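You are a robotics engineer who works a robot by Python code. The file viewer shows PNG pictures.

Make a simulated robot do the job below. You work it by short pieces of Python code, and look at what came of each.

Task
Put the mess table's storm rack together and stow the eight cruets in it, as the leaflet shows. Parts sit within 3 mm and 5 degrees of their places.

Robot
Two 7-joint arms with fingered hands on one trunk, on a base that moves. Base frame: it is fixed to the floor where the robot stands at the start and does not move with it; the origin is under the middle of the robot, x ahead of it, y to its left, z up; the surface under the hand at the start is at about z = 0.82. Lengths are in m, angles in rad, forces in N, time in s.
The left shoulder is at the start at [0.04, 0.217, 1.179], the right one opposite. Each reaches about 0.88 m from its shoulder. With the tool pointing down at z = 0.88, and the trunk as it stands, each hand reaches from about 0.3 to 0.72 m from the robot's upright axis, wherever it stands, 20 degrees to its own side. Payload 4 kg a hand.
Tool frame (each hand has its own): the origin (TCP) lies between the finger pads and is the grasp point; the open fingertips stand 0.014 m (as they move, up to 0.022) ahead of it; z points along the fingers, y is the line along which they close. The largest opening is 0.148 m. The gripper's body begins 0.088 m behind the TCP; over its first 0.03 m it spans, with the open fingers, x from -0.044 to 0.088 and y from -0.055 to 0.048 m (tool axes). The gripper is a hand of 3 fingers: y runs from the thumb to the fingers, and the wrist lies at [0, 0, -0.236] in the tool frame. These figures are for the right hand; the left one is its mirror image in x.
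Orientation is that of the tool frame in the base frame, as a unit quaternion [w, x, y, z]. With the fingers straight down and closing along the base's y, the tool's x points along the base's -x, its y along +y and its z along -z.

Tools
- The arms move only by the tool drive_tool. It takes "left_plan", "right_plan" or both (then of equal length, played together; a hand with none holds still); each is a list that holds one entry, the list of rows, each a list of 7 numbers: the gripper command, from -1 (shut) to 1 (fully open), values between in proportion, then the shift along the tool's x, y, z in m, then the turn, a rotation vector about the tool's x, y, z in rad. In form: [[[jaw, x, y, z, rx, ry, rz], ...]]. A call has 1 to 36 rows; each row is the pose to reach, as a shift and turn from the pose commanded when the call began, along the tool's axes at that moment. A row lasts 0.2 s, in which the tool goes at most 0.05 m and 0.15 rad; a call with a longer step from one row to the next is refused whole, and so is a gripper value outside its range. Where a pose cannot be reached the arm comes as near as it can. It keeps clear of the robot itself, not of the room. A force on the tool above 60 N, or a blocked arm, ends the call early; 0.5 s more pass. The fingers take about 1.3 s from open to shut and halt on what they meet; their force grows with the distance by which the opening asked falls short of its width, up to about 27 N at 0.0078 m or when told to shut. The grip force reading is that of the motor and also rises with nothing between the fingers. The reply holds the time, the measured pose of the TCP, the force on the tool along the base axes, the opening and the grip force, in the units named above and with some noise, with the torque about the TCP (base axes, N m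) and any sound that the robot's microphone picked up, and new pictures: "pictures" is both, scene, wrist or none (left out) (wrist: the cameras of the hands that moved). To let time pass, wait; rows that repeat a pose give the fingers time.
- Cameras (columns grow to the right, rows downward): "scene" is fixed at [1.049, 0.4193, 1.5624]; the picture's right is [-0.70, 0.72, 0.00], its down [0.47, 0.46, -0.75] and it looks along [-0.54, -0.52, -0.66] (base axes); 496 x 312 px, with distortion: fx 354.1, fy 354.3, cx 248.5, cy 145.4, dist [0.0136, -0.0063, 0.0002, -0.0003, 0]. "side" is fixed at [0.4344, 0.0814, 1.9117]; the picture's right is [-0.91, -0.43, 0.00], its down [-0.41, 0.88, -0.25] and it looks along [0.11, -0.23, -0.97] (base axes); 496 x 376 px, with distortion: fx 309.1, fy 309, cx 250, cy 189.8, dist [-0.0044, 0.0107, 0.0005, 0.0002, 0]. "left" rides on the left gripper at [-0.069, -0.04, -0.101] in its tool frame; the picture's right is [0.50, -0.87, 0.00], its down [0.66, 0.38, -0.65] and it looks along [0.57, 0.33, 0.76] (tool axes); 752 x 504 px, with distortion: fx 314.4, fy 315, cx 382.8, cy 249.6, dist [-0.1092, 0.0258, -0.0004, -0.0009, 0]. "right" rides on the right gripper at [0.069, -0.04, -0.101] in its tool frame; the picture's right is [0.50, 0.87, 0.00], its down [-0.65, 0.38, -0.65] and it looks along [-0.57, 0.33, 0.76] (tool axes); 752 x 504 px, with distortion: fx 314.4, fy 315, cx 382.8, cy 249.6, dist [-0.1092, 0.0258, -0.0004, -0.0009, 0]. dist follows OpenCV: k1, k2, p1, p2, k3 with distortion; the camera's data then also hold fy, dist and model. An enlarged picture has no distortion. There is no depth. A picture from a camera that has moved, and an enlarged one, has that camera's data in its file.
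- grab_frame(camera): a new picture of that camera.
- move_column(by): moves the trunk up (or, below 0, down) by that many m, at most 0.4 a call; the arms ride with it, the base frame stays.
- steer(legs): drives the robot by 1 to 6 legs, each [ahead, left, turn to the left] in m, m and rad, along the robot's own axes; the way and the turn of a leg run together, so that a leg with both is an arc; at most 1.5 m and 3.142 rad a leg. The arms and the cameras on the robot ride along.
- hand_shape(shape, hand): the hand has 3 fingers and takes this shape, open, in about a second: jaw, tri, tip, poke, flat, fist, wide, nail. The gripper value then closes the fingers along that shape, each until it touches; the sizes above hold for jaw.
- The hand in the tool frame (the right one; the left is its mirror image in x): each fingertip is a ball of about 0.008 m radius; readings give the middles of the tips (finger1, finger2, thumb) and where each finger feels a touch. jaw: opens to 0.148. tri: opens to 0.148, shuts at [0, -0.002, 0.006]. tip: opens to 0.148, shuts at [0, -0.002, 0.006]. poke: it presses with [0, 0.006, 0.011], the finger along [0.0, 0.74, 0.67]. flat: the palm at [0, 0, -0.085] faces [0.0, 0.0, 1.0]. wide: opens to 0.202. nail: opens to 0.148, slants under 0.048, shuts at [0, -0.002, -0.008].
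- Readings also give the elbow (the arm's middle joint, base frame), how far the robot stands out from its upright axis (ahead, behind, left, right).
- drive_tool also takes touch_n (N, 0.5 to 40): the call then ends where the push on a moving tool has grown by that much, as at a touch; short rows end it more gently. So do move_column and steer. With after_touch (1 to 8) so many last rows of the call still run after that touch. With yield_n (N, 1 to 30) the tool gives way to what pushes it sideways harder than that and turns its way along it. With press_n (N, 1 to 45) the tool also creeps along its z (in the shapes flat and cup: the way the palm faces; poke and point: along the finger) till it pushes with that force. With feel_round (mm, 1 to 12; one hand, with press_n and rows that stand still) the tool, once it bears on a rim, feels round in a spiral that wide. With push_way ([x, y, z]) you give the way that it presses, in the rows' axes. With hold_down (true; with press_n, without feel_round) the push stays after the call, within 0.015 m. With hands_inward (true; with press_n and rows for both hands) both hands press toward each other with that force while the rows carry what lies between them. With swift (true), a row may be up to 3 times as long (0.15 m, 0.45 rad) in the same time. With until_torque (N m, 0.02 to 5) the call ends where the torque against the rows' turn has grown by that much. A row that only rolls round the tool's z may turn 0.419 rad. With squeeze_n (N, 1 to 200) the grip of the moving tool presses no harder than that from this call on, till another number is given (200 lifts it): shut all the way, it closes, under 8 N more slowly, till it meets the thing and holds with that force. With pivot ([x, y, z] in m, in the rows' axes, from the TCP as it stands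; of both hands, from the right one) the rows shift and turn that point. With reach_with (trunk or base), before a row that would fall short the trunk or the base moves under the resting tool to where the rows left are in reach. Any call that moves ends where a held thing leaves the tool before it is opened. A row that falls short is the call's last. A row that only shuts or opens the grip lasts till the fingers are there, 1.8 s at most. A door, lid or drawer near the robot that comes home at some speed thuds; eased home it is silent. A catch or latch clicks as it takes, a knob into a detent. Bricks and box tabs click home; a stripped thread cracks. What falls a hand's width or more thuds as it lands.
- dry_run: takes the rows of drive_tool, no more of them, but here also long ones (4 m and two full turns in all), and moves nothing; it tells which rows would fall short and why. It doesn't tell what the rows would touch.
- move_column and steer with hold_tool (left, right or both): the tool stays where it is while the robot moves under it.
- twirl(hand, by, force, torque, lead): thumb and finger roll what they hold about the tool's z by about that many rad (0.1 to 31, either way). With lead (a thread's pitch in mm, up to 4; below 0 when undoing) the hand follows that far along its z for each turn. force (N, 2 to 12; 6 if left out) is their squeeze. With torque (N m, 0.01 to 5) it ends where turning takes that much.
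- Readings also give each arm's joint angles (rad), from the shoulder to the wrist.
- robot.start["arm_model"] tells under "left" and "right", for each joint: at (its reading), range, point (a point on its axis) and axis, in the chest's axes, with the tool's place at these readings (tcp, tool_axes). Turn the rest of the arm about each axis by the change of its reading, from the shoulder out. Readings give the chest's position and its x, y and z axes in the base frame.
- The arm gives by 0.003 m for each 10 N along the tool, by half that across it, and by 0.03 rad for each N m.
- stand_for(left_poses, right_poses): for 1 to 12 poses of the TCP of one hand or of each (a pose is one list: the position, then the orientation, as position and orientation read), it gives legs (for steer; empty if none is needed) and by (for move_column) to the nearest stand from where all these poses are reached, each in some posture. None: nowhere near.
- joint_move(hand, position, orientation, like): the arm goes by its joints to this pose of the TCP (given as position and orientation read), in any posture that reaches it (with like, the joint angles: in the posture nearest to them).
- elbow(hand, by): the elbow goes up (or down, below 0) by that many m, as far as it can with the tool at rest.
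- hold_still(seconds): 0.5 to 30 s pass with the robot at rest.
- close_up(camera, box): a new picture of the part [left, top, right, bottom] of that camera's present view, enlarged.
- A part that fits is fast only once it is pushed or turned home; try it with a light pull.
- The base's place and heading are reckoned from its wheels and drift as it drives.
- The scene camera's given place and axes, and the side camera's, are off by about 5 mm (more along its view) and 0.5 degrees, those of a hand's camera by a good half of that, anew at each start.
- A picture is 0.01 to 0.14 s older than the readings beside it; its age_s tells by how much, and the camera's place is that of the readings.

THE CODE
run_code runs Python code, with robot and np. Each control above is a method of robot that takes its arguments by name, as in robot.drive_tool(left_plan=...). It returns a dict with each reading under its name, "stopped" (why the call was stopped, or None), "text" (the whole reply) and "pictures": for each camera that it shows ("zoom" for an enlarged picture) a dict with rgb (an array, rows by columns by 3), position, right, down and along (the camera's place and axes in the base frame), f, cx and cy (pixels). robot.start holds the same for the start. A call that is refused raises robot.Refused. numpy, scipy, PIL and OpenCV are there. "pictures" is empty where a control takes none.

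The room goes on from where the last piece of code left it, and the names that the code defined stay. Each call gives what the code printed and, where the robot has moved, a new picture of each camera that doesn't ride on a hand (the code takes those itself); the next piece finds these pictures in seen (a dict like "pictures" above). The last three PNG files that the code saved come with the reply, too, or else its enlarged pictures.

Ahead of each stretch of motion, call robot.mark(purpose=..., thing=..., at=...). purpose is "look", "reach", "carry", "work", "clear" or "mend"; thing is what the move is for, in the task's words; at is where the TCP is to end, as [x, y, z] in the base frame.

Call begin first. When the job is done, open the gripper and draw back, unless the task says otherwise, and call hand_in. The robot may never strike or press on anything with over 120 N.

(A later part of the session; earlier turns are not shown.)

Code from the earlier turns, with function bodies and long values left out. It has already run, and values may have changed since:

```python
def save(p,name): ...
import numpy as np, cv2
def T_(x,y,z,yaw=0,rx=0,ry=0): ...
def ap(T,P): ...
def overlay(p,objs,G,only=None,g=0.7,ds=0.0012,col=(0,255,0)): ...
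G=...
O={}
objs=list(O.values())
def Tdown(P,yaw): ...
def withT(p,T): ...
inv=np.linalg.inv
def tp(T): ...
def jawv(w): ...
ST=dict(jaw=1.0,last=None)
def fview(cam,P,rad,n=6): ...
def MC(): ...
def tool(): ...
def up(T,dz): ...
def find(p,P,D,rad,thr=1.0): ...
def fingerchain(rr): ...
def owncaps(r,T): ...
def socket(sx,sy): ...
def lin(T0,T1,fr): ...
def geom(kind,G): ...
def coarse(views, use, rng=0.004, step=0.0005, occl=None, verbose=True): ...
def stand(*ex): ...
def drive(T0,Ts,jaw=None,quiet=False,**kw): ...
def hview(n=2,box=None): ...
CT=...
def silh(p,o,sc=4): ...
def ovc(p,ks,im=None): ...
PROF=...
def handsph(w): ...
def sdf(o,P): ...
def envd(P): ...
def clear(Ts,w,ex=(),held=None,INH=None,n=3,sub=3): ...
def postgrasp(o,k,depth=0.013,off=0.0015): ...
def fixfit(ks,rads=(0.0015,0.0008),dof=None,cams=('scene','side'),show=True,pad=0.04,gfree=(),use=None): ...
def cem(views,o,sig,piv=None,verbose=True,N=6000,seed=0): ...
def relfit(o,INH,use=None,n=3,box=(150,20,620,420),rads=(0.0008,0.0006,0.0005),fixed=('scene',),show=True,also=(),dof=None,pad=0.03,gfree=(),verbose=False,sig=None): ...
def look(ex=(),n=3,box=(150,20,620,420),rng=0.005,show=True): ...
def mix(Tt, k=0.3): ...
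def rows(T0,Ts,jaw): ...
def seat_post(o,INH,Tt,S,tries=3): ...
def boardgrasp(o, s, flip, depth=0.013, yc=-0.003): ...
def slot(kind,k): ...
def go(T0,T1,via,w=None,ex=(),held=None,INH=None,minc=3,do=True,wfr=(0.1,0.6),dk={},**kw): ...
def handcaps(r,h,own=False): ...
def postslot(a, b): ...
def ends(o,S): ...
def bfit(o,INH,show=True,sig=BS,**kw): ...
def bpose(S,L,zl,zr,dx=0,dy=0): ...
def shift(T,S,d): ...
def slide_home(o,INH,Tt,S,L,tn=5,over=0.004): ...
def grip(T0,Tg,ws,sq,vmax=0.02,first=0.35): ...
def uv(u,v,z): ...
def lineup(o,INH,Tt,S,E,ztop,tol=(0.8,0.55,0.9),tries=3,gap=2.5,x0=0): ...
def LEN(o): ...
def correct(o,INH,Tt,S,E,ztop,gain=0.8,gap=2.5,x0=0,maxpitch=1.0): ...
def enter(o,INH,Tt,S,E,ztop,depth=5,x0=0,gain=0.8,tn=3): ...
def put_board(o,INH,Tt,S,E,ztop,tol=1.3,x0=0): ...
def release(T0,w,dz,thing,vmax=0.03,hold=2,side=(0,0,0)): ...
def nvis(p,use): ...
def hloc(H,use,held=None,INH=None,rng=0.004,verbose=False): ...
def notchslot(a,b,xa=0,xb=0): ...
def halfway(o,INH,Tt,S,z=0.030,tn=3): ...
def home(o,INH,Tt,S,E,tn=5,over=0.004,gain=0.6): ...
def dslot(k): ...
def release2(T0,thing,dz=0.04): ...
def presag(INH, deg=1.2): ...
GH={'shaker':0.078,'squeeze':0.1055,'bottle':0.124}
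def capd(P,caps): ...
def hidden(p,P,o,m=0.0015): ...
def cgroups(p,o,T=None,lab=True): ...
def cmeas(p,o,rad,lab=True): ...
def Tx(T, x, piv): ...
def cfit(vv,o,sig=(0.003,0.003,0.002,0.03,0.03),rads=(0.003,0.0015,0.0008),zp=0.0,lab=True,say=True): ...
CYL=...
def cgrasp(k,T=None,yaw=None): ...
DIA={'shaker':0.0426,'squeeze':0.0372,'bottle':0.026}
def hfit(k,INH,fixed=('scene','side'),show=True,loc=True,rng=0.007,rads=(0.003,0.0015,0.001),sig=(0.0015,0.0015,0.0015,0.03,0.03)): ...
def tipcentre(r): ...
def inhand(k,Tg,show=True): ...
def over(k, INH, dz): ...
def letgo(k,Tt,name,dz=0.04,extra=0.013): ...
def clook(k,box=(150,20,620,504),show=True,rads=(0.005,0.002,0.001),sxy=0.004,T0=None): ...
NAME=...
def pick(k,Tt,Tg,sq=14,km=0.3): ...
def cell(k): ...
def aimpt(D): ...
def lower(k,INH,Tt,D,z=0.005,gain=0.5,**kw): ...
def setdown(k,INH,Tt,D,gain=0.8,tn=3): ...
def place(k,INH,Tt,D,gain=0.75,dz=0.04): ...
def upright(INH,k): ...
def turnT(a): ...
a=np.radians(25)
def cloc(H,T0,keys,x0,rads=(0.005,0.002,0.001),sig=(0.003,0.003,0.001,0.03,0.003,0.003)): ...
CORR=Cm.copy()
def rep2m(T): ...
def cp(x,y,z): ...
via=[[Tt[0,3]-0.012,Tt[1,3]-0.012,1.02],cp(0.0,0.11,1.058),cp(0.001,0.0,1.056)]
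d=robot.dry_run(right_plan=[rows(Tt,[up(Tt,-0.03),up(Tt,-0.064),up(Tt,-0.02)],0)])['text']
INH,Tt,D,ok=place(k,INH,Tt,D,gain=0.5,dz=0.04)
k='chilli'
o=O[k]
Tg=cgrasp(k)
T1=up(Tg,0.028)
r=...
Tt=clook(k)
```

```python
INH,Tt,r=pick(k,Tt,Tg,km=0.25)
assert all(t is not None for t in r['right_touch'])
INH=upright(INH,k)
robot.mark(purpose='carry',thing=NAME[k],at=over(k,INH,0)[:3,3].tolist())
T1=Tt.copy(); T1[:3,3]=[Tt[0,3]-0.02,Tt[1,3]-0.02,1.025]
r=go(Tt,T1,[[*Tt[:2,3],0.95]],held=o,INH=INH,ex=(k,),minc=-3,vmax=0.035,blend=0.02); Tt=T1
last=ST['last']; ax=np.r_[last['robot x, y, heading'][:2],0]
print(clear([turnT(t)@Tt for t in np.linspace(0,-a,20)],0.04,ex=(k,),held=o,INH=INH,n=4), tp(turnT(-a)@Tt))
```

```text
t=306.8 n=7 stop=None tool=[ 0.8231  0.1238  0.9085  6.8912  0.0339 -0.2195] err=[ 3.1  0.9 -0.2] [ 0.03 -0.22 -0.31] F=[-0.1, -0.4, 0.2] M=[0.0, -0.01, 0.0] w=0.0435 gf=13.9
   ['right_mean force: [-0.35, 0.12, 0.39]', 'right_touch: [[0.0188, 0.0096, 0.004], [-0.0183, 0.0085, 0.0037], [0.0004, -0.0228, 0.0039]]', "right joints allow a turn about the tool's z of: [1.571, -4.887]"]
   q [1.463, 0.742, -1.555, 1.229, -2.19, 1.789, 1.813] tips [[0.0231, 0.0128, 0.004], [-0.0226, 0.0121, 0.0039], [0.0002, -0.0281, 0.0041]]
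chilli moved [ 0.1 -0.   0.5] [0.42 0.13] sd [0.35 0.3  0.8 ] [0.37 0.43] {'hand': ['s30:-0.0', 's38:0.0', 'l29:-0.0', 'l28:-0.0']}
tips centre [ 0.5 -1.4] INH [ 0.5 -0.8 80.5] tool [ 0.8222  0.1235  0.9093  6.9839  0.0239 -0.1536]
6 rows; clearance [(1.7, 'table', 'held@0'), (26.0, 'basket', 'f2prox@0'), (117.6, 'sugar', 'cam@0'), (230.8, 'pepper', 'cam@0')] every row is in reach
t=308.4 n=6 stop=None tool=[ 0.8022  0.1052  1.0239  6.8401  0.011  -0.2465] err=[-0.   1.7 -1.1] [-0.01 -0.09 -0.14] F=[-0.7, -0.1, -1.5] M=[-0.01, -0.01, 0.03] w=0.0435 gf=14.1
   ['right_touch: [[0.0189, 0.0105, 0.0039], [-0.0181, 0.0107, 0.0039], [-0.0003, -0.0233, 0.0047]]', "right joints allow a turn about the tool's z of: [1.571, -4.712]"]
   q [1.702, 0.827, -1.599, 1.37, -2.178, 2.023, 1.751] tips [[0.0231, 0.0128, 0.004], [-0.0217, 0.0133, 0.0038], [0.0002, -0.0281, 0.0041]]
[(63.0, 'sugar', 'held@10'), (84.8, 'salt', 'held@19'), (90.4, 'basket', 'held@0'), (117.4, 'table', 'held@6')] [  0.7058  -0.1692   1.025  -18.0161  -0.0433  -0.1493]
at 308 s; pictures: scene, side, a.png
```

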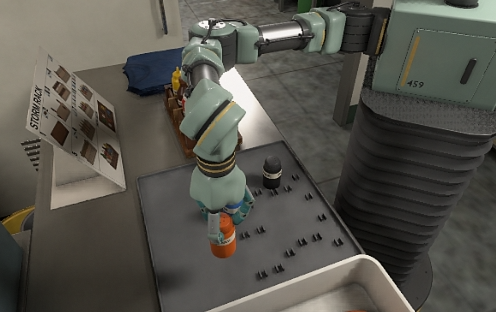

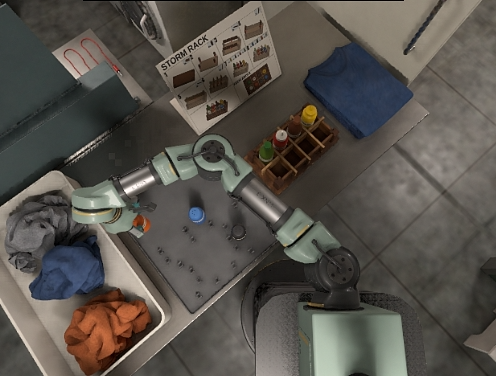

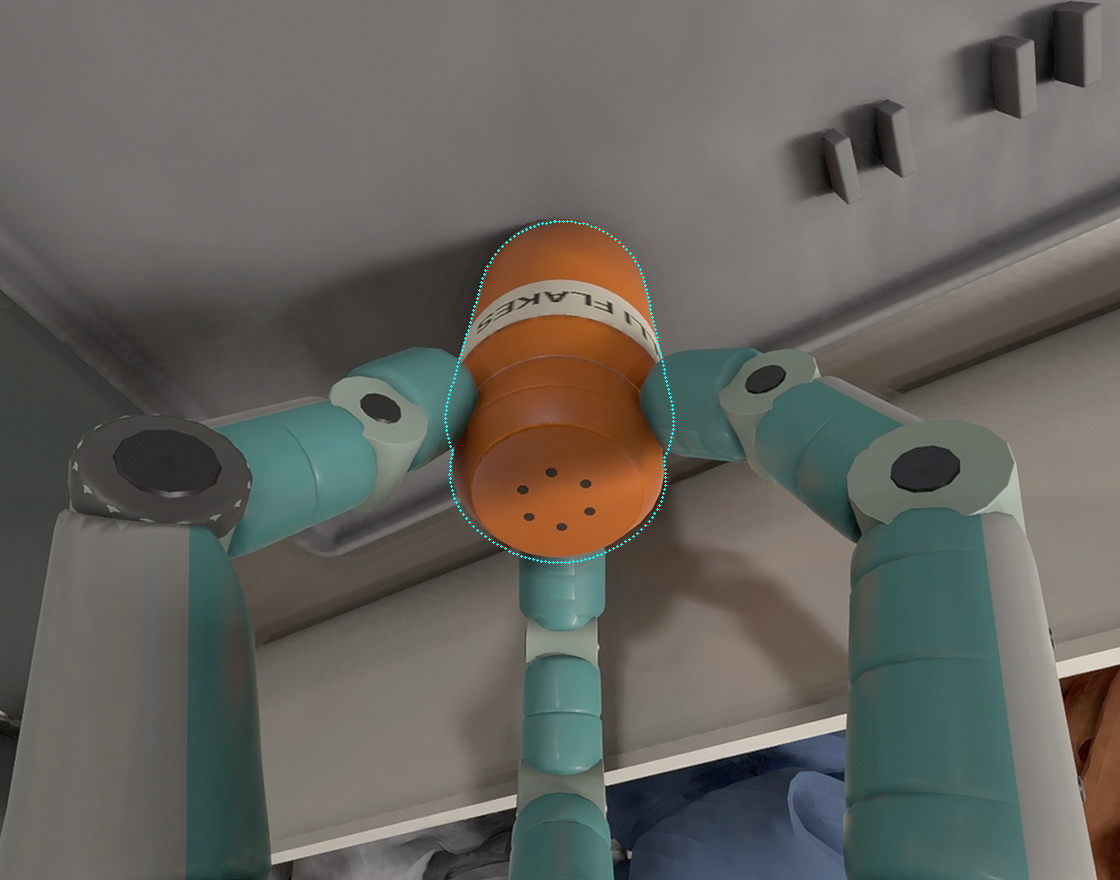

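```python
Tpre=tool()
r=robot.steer(legs=[[0,0,-float(a)]]); ST['last']=r; print(r['stopped'],r['robot x, y, heading'],r['right_touch'],r['right_elbow'],r['left_position'])
T0=tool(); Tp=turnT(-a)@Tpre; print(tp(T0),tp(Tp)); ST['cmd']=Tp.copy(); o['T']=Tp@INH
P=ap(o['T'],np.array([[0,0,-0.03],[0,0,0.1]])); vv={c:fview(c,P,0.06) for c in ('scene','side')}
save(np.hstack([cv2.resize(ovc(vv[c],[k]),None,fx=600/vv[c]['rgb'].shape[0],fy=600/vv[c]['rgb'].shape[0]) for c in vv]),'b.png')
H=hview(2,[0,0,752,504]); h=withT(H,Tp@MC()); h['caps']=owncaps(ST['last'],Tp)
save(ovc(h,['chilli','sugar','salt','pepper'],overlay(h,objs,G)),'a.png')
```

```text
None [0.1401, 0.1848, -0.023] [[0.0191, 0.0097, 0.0042], [-0.0179, 0.01, 0.0038], [0.0, -0.0231, 0.0046]] [0.4378, -0.2882, 1.2374] [0.6943, 0.3679, 1.091]
[  0.7064  -0.1667   1.0227 -18.0674   0.2805   0.0617] [  0.7065  -0.1676   1.0239 -18.1599  -0.0942  -0.2281]
at 310 s; pictures: scene, side, b.png, a.png
```

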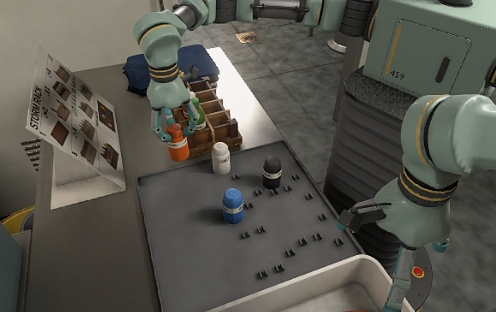

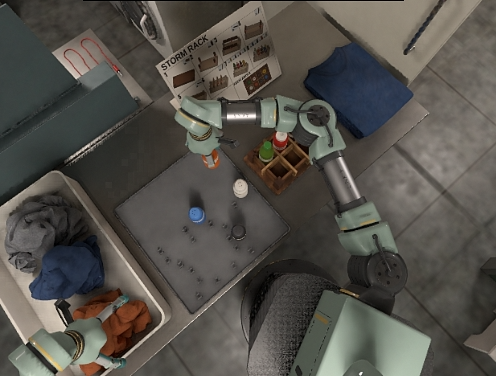

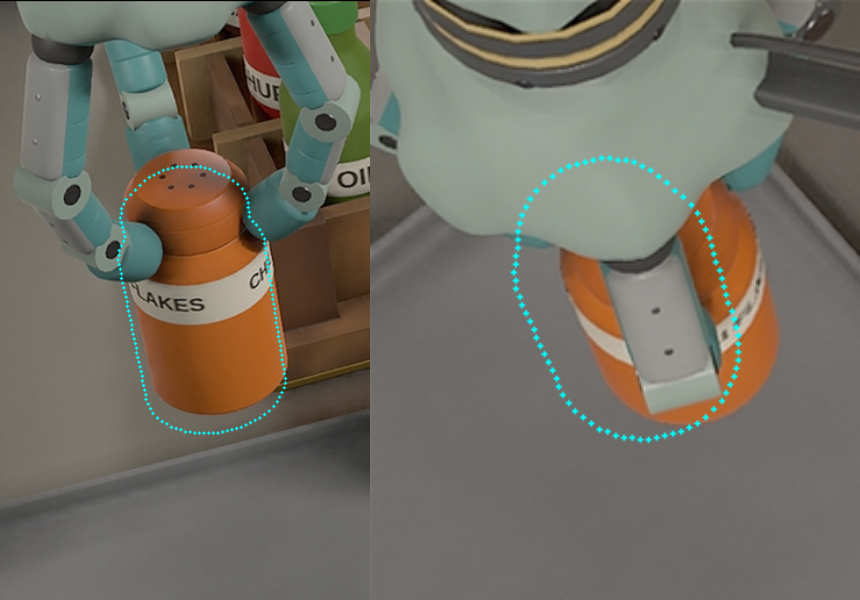

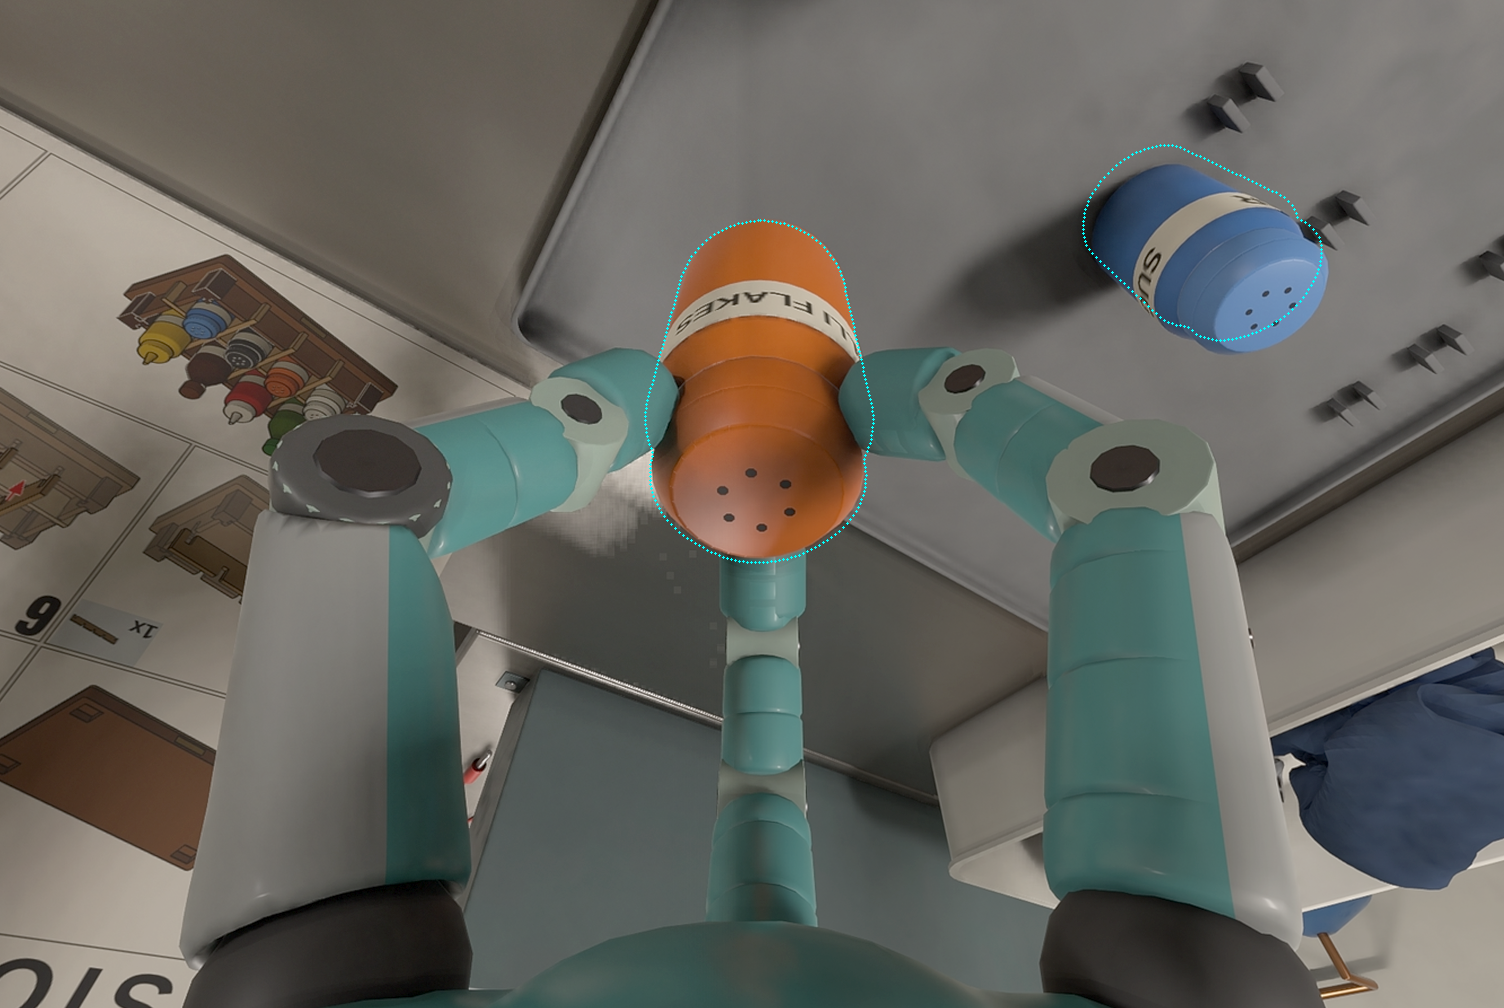

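```python
ax=np.r_[ST['last']['robot x, y, heading'][:2],0]
Tq=turnT(np.radians(-0.9))@T0; o['T']=Tq@INH; ST['cmd']=Tq.copy()
vv={c:fview(c,P,0.06) for c in ('scene','side')}
x=cfit(vv,o,sig=(0.004,0.004,0.002,0.004,0.004),rads=(0.004,0.002,0.001),zp=0.05); Tf=o['T']@inv(INH); print('from fixed cams',tp(Tf))
Cm,T,h=cloc(H,T0,['sugar'],[0,0,0,np.radians(-0.9),0,0],sig=(0.0015,0.0015,0.001,0.03,0.002,0.002)); print('from hand cam',tp(T))
save(ovc(h,['sugar']),'a.png'); save(np.hstack([cv2.resize(ovc(vv[c],[k]),None,fx=600/vv[c]['rgb'].shape[0],fy=600/vv[c]['rgb'].shape[0]) for c in vv]),'b.png')
```

```text
chilli moved [-1.6 -1.   1.5] [0.05 0.04] sd [0.14 0.23 0.3 ] [0.21 0.19] {'scene': ['s17:0.3', 's35:-0.0', 'l30:-0.0', 'l18:0.0'], 'side': ['s23:-0.0', 'l9:0.1', 'l9:-0.1']}
from fixed cams [  0.6992  -0.1766   1.0242 -18.9677   0.3363   0.093 ]
corr [-0.8  0.2  0.1] [-1.16 -0.    0.  ] {'sugar': ['s35:0.0', 's37:-0.1', 's7:-0.4', 's6:0.1', 'l30:-0.0', 'l30:0.0']}
from hand cam [  0.6985  -0.1779   1.0228 -19.224    0.2809   0.0594]
at 310 s; pictures: a.png, b.png
```

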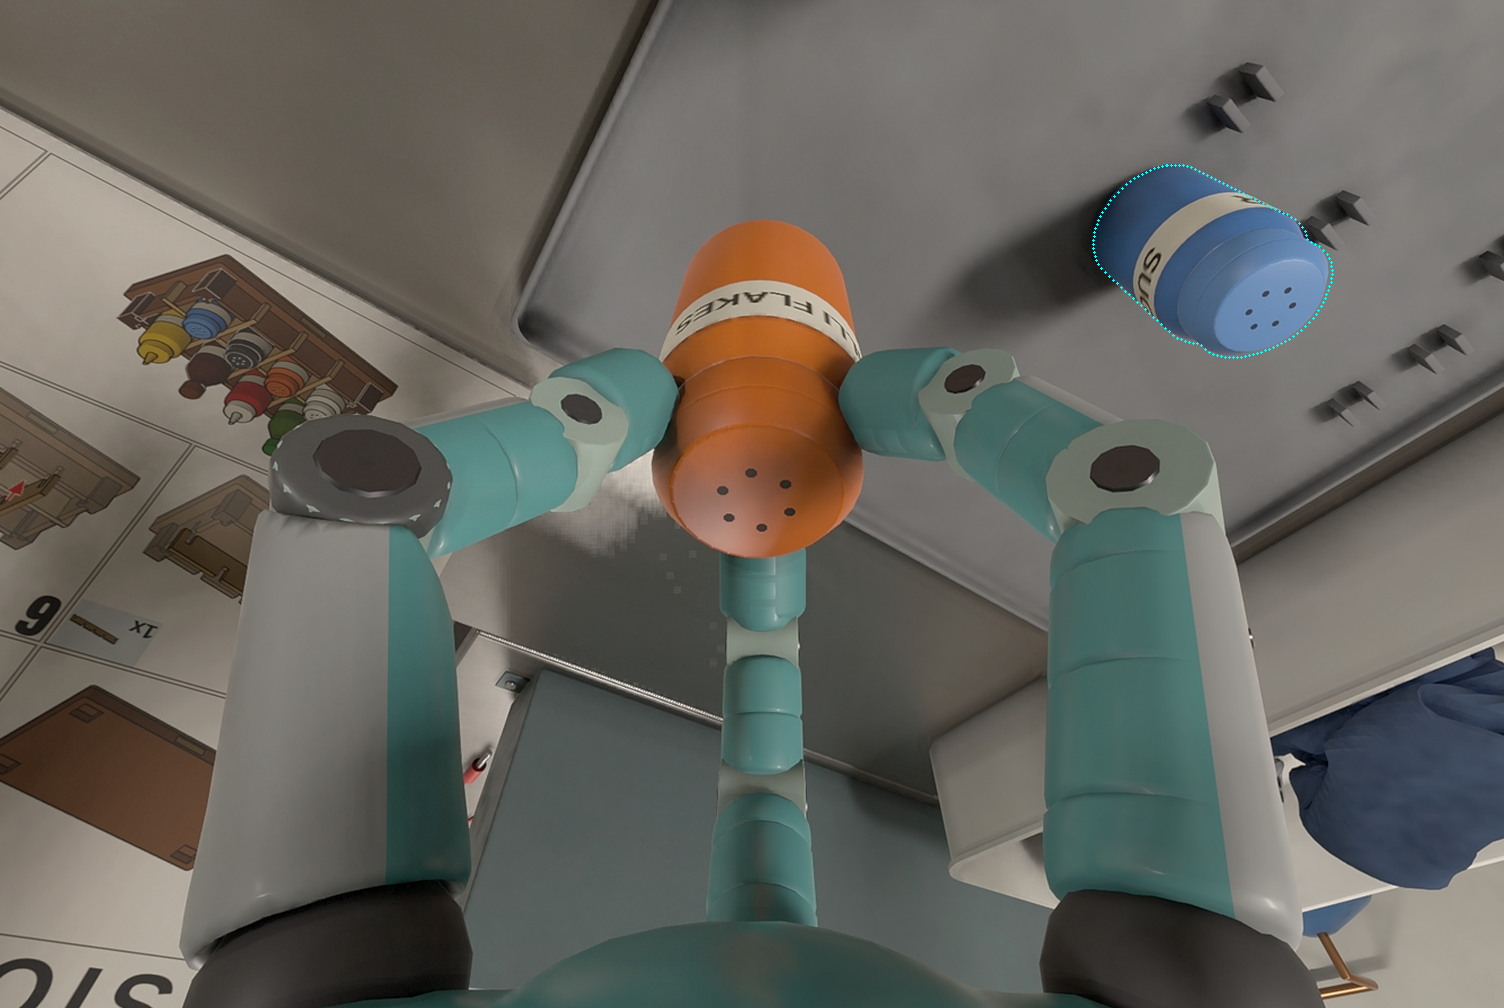

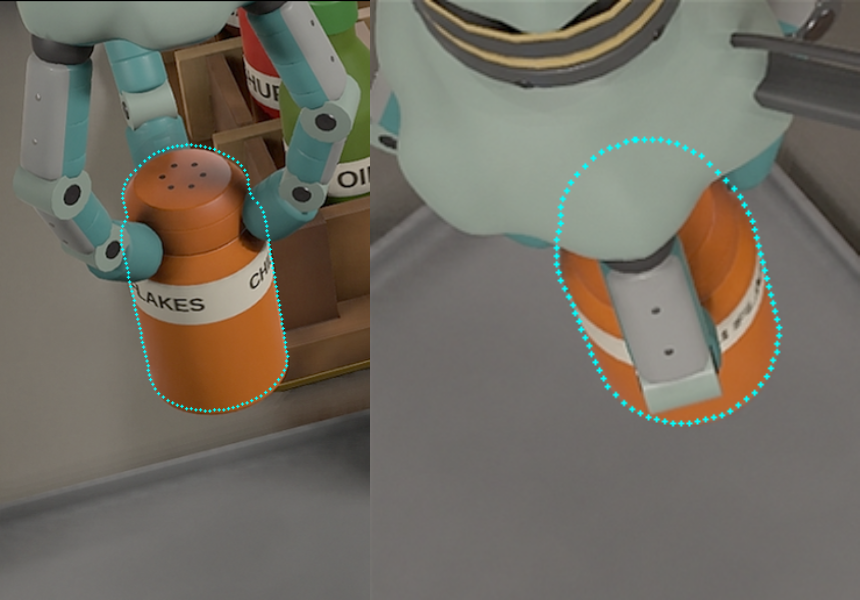

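```python
Cm2=turnT(np.radians(-1.1)); Cm2[:3,3]+=[-0.0007,0.0003,0]; CORR=Cm2@CORR
Tt=tool(); Tt[2,3]=1.0238; Tt=lin(Tt,Tdown(Tt[:3,3],np.radians(tp(Tt)[3])),[0.5])[0]; ST['cmd']=Tt.copy(); print(tp(Tt))
C=cell(k); T1=over(k,INH,0.060); print(tp(T1))
via=[cp(-0.125,-0.008,1.035),cp(-0.002,-0.004,1.03)]
r=go(Tt,T1,via,held=o,INH=INH,ex=(k,),minc=8,vmax=0.038,blend=0.035,rot=(0.05,0.7)); print(r['right_elbow'])
INH,Tt,D=hfit(k,INH,sig=(0.0007,0.0007,0.0015,0.02,0.02))
```

```text
[  0.6989  -0.1772   1.0238 -19.1674   0.1408   0.0282]
[ 0.4622 -0.3286  0.9899  7.2    -0.1013 -0.0311]
12 rows; clearance [(15.1, 'D3', 'held@12'), (15.5, 'L2', 'held@12'), (15.5, 'SP', 'held@12'), (16.1, 'D2', 'held@12')] every row is in reach
t=313.9 n=12 stop=None tool=[ 0.4625 -0.3291  0.9896  7.1922 -0.0808  0.0902] err=[ 0.3 -0.5 -0.2] [ 0.02  0.12 -0.01] F=[0.3, -0.4, -0.6] M=[0.01, 0.0, 0.02] w=0.0428 gf=14.2
   ['right_touch: [[0.0184, 0.0089, 0.0062], [-0.0181, 0.0093, 0.0065], [-0.0004, -0.0235, 0.0063]]', "right joints allow a turn about the tool's z of: [1.745, -4.014]"]
   q [1.738, 1.59, -1.655, 1.981, -2.218, 2.021, 1.14] tips [[0.022, 0.0123, 0.0049], [-0.0219, 0.0122, 0.0039], [0.0002, -0.0281, 0.0041]]
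[0.1927, -0.3985, 1.2021]
coarse [-0.5  1.   1. ] score 3.71 next 3.30 n 547
tool [ 0.463  -0.3295  0.9888  7.1978 -0.0964  0.0477] vs cmd [ 0.8 -1.  -1.1]
chilli moved [ 0.3 -0.5 -1.2] [-0.65 -0.23] sd [0.3  0.31 0.47] [0.4  0.38] {'scene': ['s15:0.2', 's37:-0.0', 'l5:0.0', 'l6:0.1'], 'side': ['s8:0.0', 'l12:1.0', 'l6:1.3'], 'hand': ['s33:-0.0', 's33:0.2', 'l19:-0.3', 'l13:1.2']}
in cell frame: bottom [ 1.6  2.1 57.7] grip [  0.9   1.5 135.2] tilt [-0.54 -0.39] INH [-0.  -2.7 81.7]
at 314 s; pictures: scene, side, a.png, b.png
```

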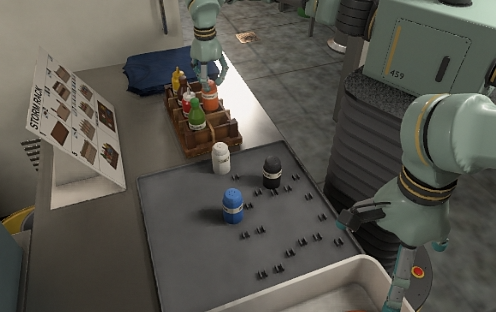

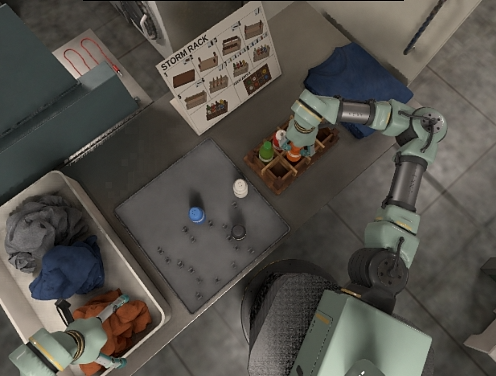

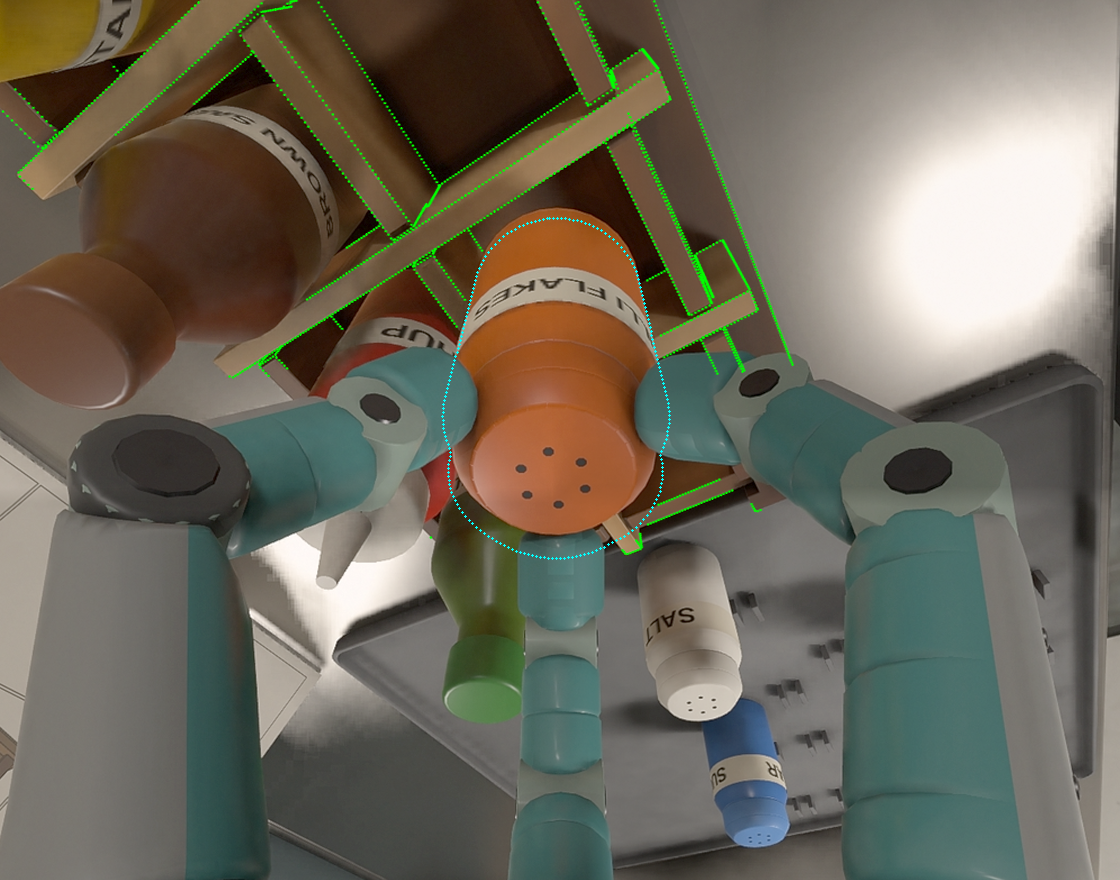

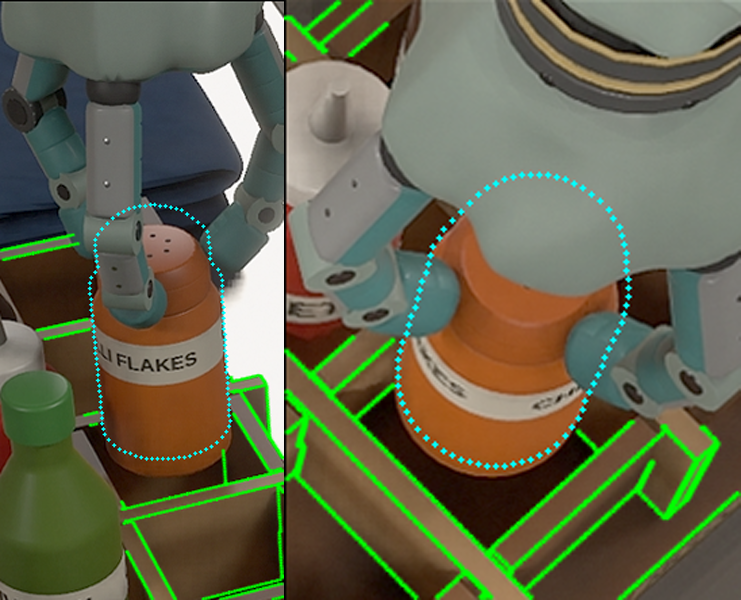

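```python
I2=INH.copy(); I2[2,3]+=0.006
INH,Tt,D=hfit(k,I2,sig=(0.001,0.001,0.003,0.02,0.02))
```

```text
coarse [-0.5  1.   1. ] score 3.71 next 3.28 n 565
tool [ 0.463  -0.3295  0.9888  7.2034 -0.1158  0.0425] vs cmd [ 0.8 -0.9 -1.1]
chilli moved [ 0.8  0.  -0.8] [-0.1   0.71] sd [0.15 0.16 0.17] [0.26 0.23] {'scene': ['s15:0.1', 's42:0.1', 'l29:-0.1', 'l29:0.1'], 'side': ['s8:-0.1', 's12:0.0', 'l26:0.1', 'l19:-0.0'], 'hand': ['s35:0.1', 's38:0.1', 'l29:0.0', 'l30:0.0']}
in cell frame: bottom [ 1.8  1.9 50.9] grip [  0.6   2.2 128.4] tilt [-0.92  0.22] INH [ 0.2 -2.7 88.5]
at 314 s; pictures: a.png, b.png
```

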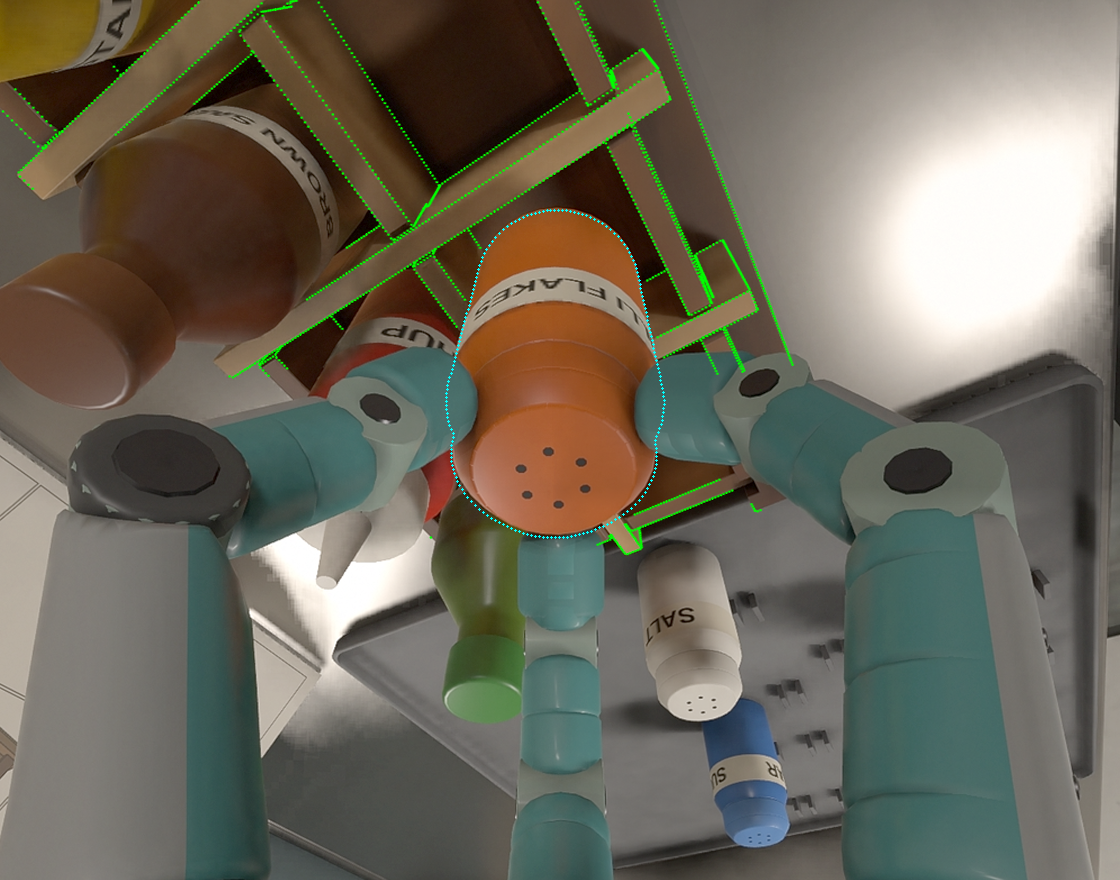

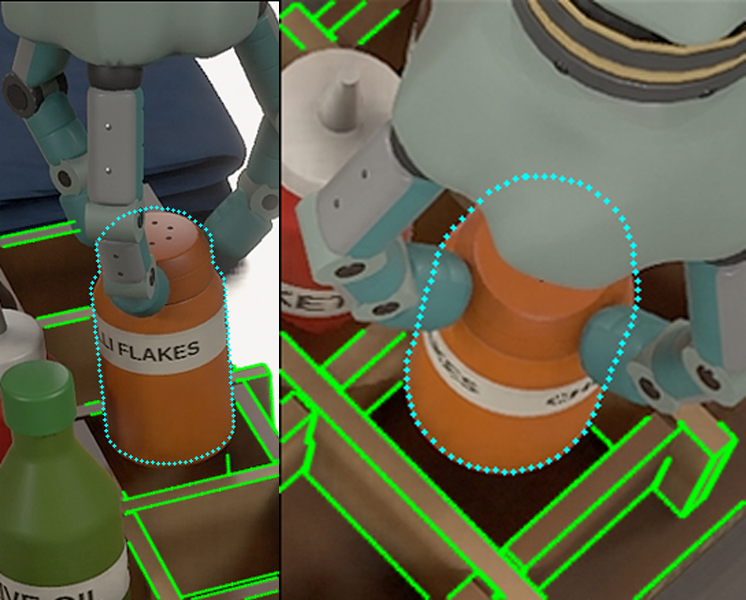

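```python
INH,Tt,D,ok=place(k,INH,Tt,D,gain=0.75,dz=0.04); print(ok)
```

```text
5 rows None [1.0, 0.6, -1.0] [[0.0171, 0.0094, 0.0064], [-0.0181, 0.0089, 0.0069], [0.0002, -0.023, 0.0055]]
coarse [-0. -1. -1.] score 3.47 next 2.90 n 540
tool [ 0.4617 -0.3272  0.9438  7.2703 -0.0844  0.0391] vs cmd [-0.1  1.   1. ]
chilli moved [-0.1 -0.1 -0. ] [-0.07  0.05] sd [0.13 0.13 0.17] [0.17 0.16] {'scene': ['s24:0.0', 's16:0.1', 'l29:-0.0', 'l30:0.0'], 'side': ['s7:-0.1', 's11:0.1', 'l27:0.1', 'l19:-0.0'], 'hand': ['s42:-0.1', 's39:0.2', 'l29:-0.0', 'l30:-0.0']}
in cell frame: bottom [ 0.3 -0.2  5.9] grip [-1.   0.1 83.4] tilt [-0.97  0.24] INH [ 0.4 -2.9 88.6]
t=316.5 n=4 stop=stopped in row 4 (right hand): the force on the tool changed by as much as was asked; the commanded pose now lies on the row's line, as far along as the tool got tool=[ 0.4585 -0.3285  0.9392  7.1075 -0.0923  0.1798] err=[-3.1 -0.9  5.3] [-0.01  0.14 -0.16] F=[0.3, 0.8, 0.2] M=[0.05, 0.02, 0.0] w=0.0415 gf=14.5
   ['right_touch: [[0.0181, 0.0099, 0.0067], [-0.016, 0.0079, 0.0069], [-0.0005, -0.0227, 0.0072]]', "right joints allow a turn about the tool's z of: [1.745, -4.189]", "stopped in row 4 (right hand): the force on the tool changed by as much as was asked; the commanded pose now lies on the row's line, as far along as the tool got"]
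   q [1.639, 1.592, -1.719, 1.99, -2.175, 1.808, 1.253] tips [[0.0226, 0.0117, 0.0045], [-0.0214, 0.0113, 0.0044], [0.0002, -0.0281, 0.0041]]
coarse [-3. -1. -2.] score 3.28 next 2.80 n 554
tool [ 0.4614 -0.3274  0.9411  7.2466 -0.0094  0.1088] vs cmd [2.9 1.1 1.9]
chilli moved [-0.7 -0.6 -1.1] [-0.08  0.08] sd [0.15 0.15 0.25] [0.2 0.2] {'scene': ['s23:-0.1', 's20:0.0', 's7:0.1', 'l21:-0.1', 'l13:0.4'], 'side': ['l14:-0.3', 'l20:0.0'], 'hand': ['s36:-0.2', 's14:0.5', 'l9:0.8', 'l30:0.2']}
in cell frame: bottom [ 1.5 -1.1  2. ] grip [ 0.1 -0.5 79.5] tilt [-1.03  0.37] INH [ 1.3 -3.5 89.7]
False
at 316 s; pictures: scene, side, a.png
```

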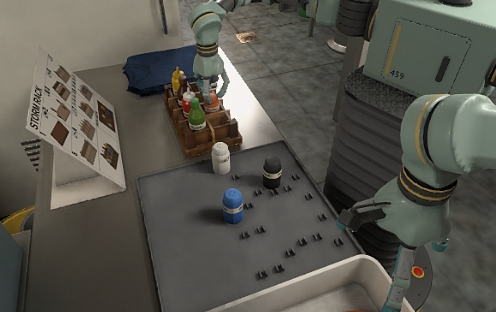

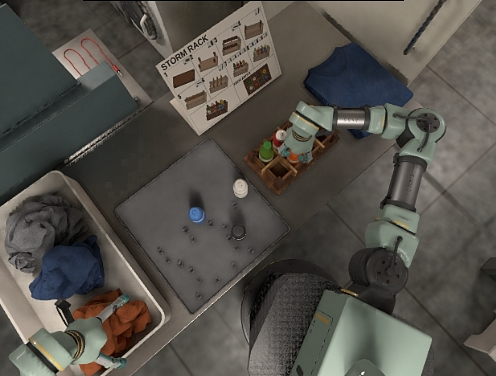

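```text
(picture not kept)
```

```python
I2=INH.copy(); I2[2,3]+=0.0015
INH,Tt,D=hfit(k,I2,sig=(0.001,0.001,0.003,0.02,0.02))
```

```text
coarse [-3. -1. -2.] score 3.28 next 2.78 n 560
tool [ 0.4614 -0.3274  0.9411  7.2469 -0.017   0.1072] vs cmd [2.9 1.1 1.9]
chilli moved [0.1 0.2 1.3] [-2.23  1.5 ] sd [0.16 0.17 0.19] [0.32 0.28] {'scene': ['s23:-0.1', 's21:0.1', 's7:0.1', 'l29:-0.1', 'l30:0.1'], 'side': ['s7:-0.0', 'l25:0.1', 'l20:0.0'], 'hand': ['s29:-0.1', 's31:0.3', 'l28:0.0', 'l30:-0.1']}
in cell frame: bottom [ 4.9 -1.7  1.9] grip [-0.1 -0.5 79.3] tilt [-3.67  0.88] INH [ 3.6 -6.1 89.8]
at 316 s; pictures: a.png, b.png
```

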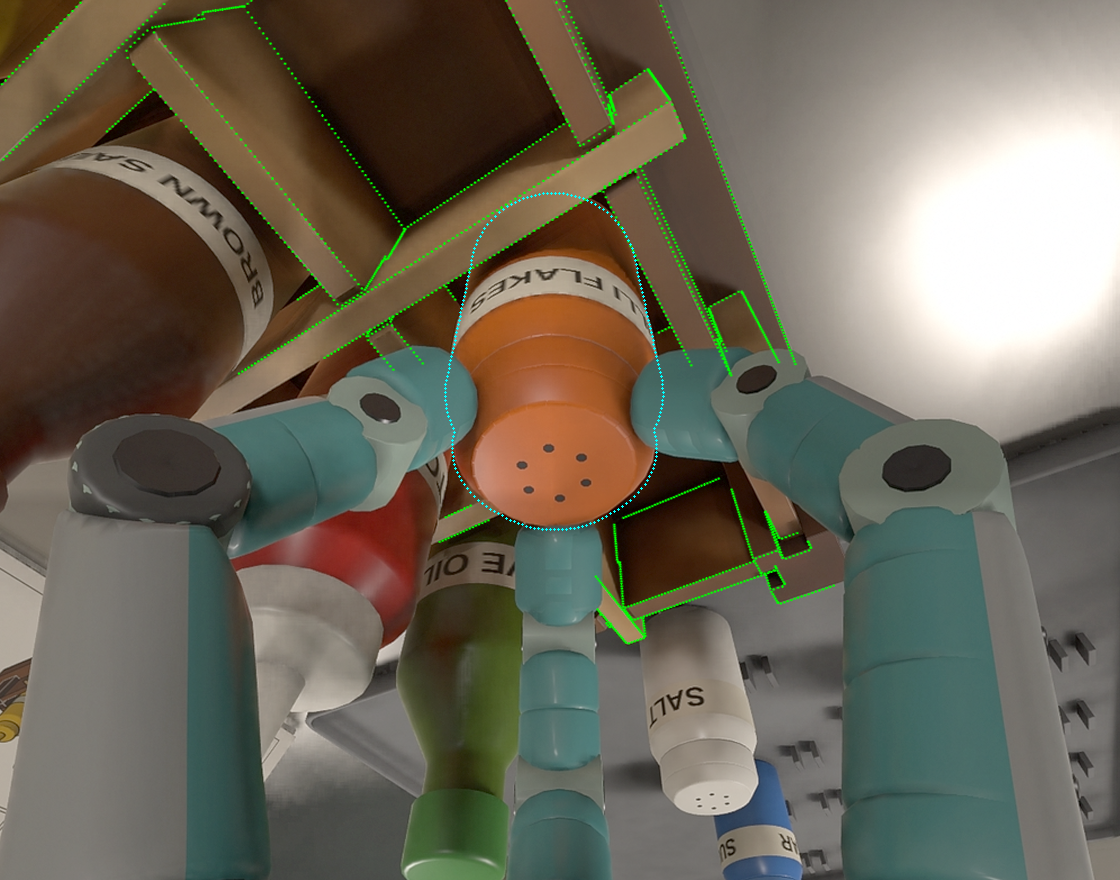

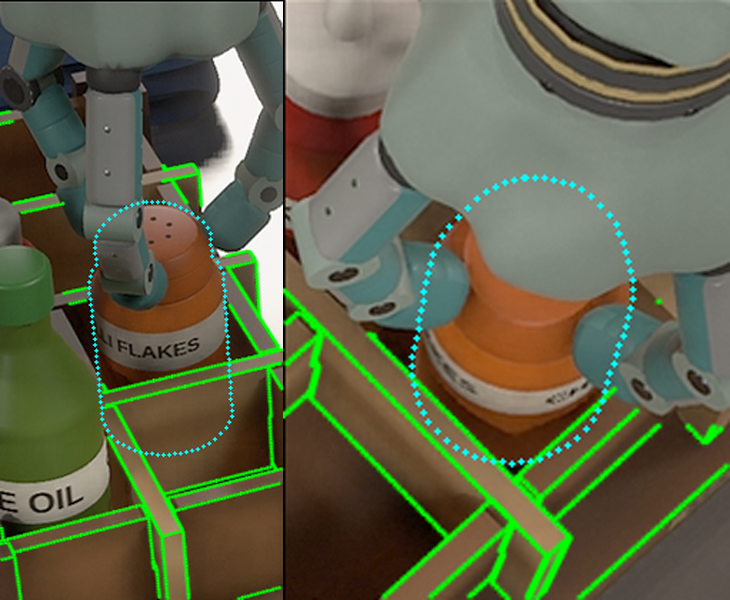

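```python
d=DIA['shaker']; C=cell(k)
o['T']=C@T_(D[0,3],D[1,3],0,0); Tg=cgrasp(k); Tg[2,3]-=0.001
T1=Tt.copy(); T1[:2,3]=0.3*Tt[:2,3]+0.7*Tg[:2,3]
print(clear([Tt,T1,Tg],d+0.014,ex=(k,),n=4))
robot.mark(purpose='mend',thing=NAME[k],at=Tg[:3,3].tolist())
r=drive(Tt,[Tt,lin(Tt,T1,[0.5])[0],T1],[jawv(d+0.005),jawv(d+0.012),jawv(d+0.014)],squeeze_n=200)
def standfit(k,show=True,rads=(0.003,0.0015,0.001)):
    o=O[k]; H=hview(2,[100,0,660,440]); h,T=hloc(H,stand(k),rng=0.005); h['caps']=owncaps(ST['last'],T); h.pop('_lg',None)
    P=ap(o['T'],np.array([[0,0,0],[0,0,0.11]])); vv={c:fview(c,P,0.05) for c in ('scene','side')}; vv['hand']=h
    cfit(vv,o,sig=(0.002,0.002,0.0003,0.001,0.001),rads=rads); print('STANDS at',((inv(cell(k))@o['T'])[:3,3]*1000).round(1),'tool',tp(T),'vs cmd',((T-ST['cmd'])[:3,3]*1000).round(1))
    if show:
        save(ovc(h,[k],overlay(h,objs,G)),'a.png'); ims=[ovc(vv[c],[k],overlay(vv[c],objs,G)) for c in ('scene','side')]
        save(np.hstack([cv2.resize(i,None,fx=600/i.shape[0],fy=600/i.shape[0],interpolation=cv2.INTER_CUBIC) for i in ims]),'b.png')
    return T
Tt=standfit(k)
```

```text
[(16.9, 'brown', 'thprox@2'), (17.2, 'oil', 'f2prox@0'), (20.6, 'L2', 'f1tip@2'), (20.7, 'D3', 'f2tip@2')]
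t=317.9 n=3 stop=None tool=[ 0.4579 -0.3324  0.937   7.0487 -0.0592  0.1761] err=[-1.4 -0.5 -4.1] [-0.04  0.07 -0.2 ] F=[-0.4, -0.4, -0.5] M=[-0.01, 0.02, 0.03] w=0.0571 gf=0.0
   ["right joints allow a turn about the tool's z of: [1.745, -4.189]"]
   q [1.635, 1.602, -1.717, 1.983, -2.175, 1.805, 1.239] tips [[0.031, 0.0183, 0.005], [-0.0301, 0.0175, 0.0063], [-0.0001, -0.0352, 0.0058]]
coarse [ 0.5 -0.   1. ] score 3.41 next 2.87 n 609
chilli moved [1.3 0.7 0.2] [0. 0.] sd [0.11 0.12 0.15] [0.06 0.06] {'scene': ['s25:-0.2', 's21:0.1', 's7:0.1', 'l29:-0.1', 'l30:0.0'], 'side': ['s9:0.0', 's9:-0.1', 'l26:0.0', 'l21:-0.1'], 'hand': ['s36:-0.2', 's30:0.3', 's9:-0.1', 's8:0.2', 'l24:-0.1', 'l30:-0.0']}
STANDS at [ 3.8 -0.8  0.2] tool [ 0.459  -0.332   0.9401  7.2314 -0.0556  0.1173] vs cmd [-0.3 -0.1 -0.9]
at 318 s; pictures: scene, side, a.png, b.png
```

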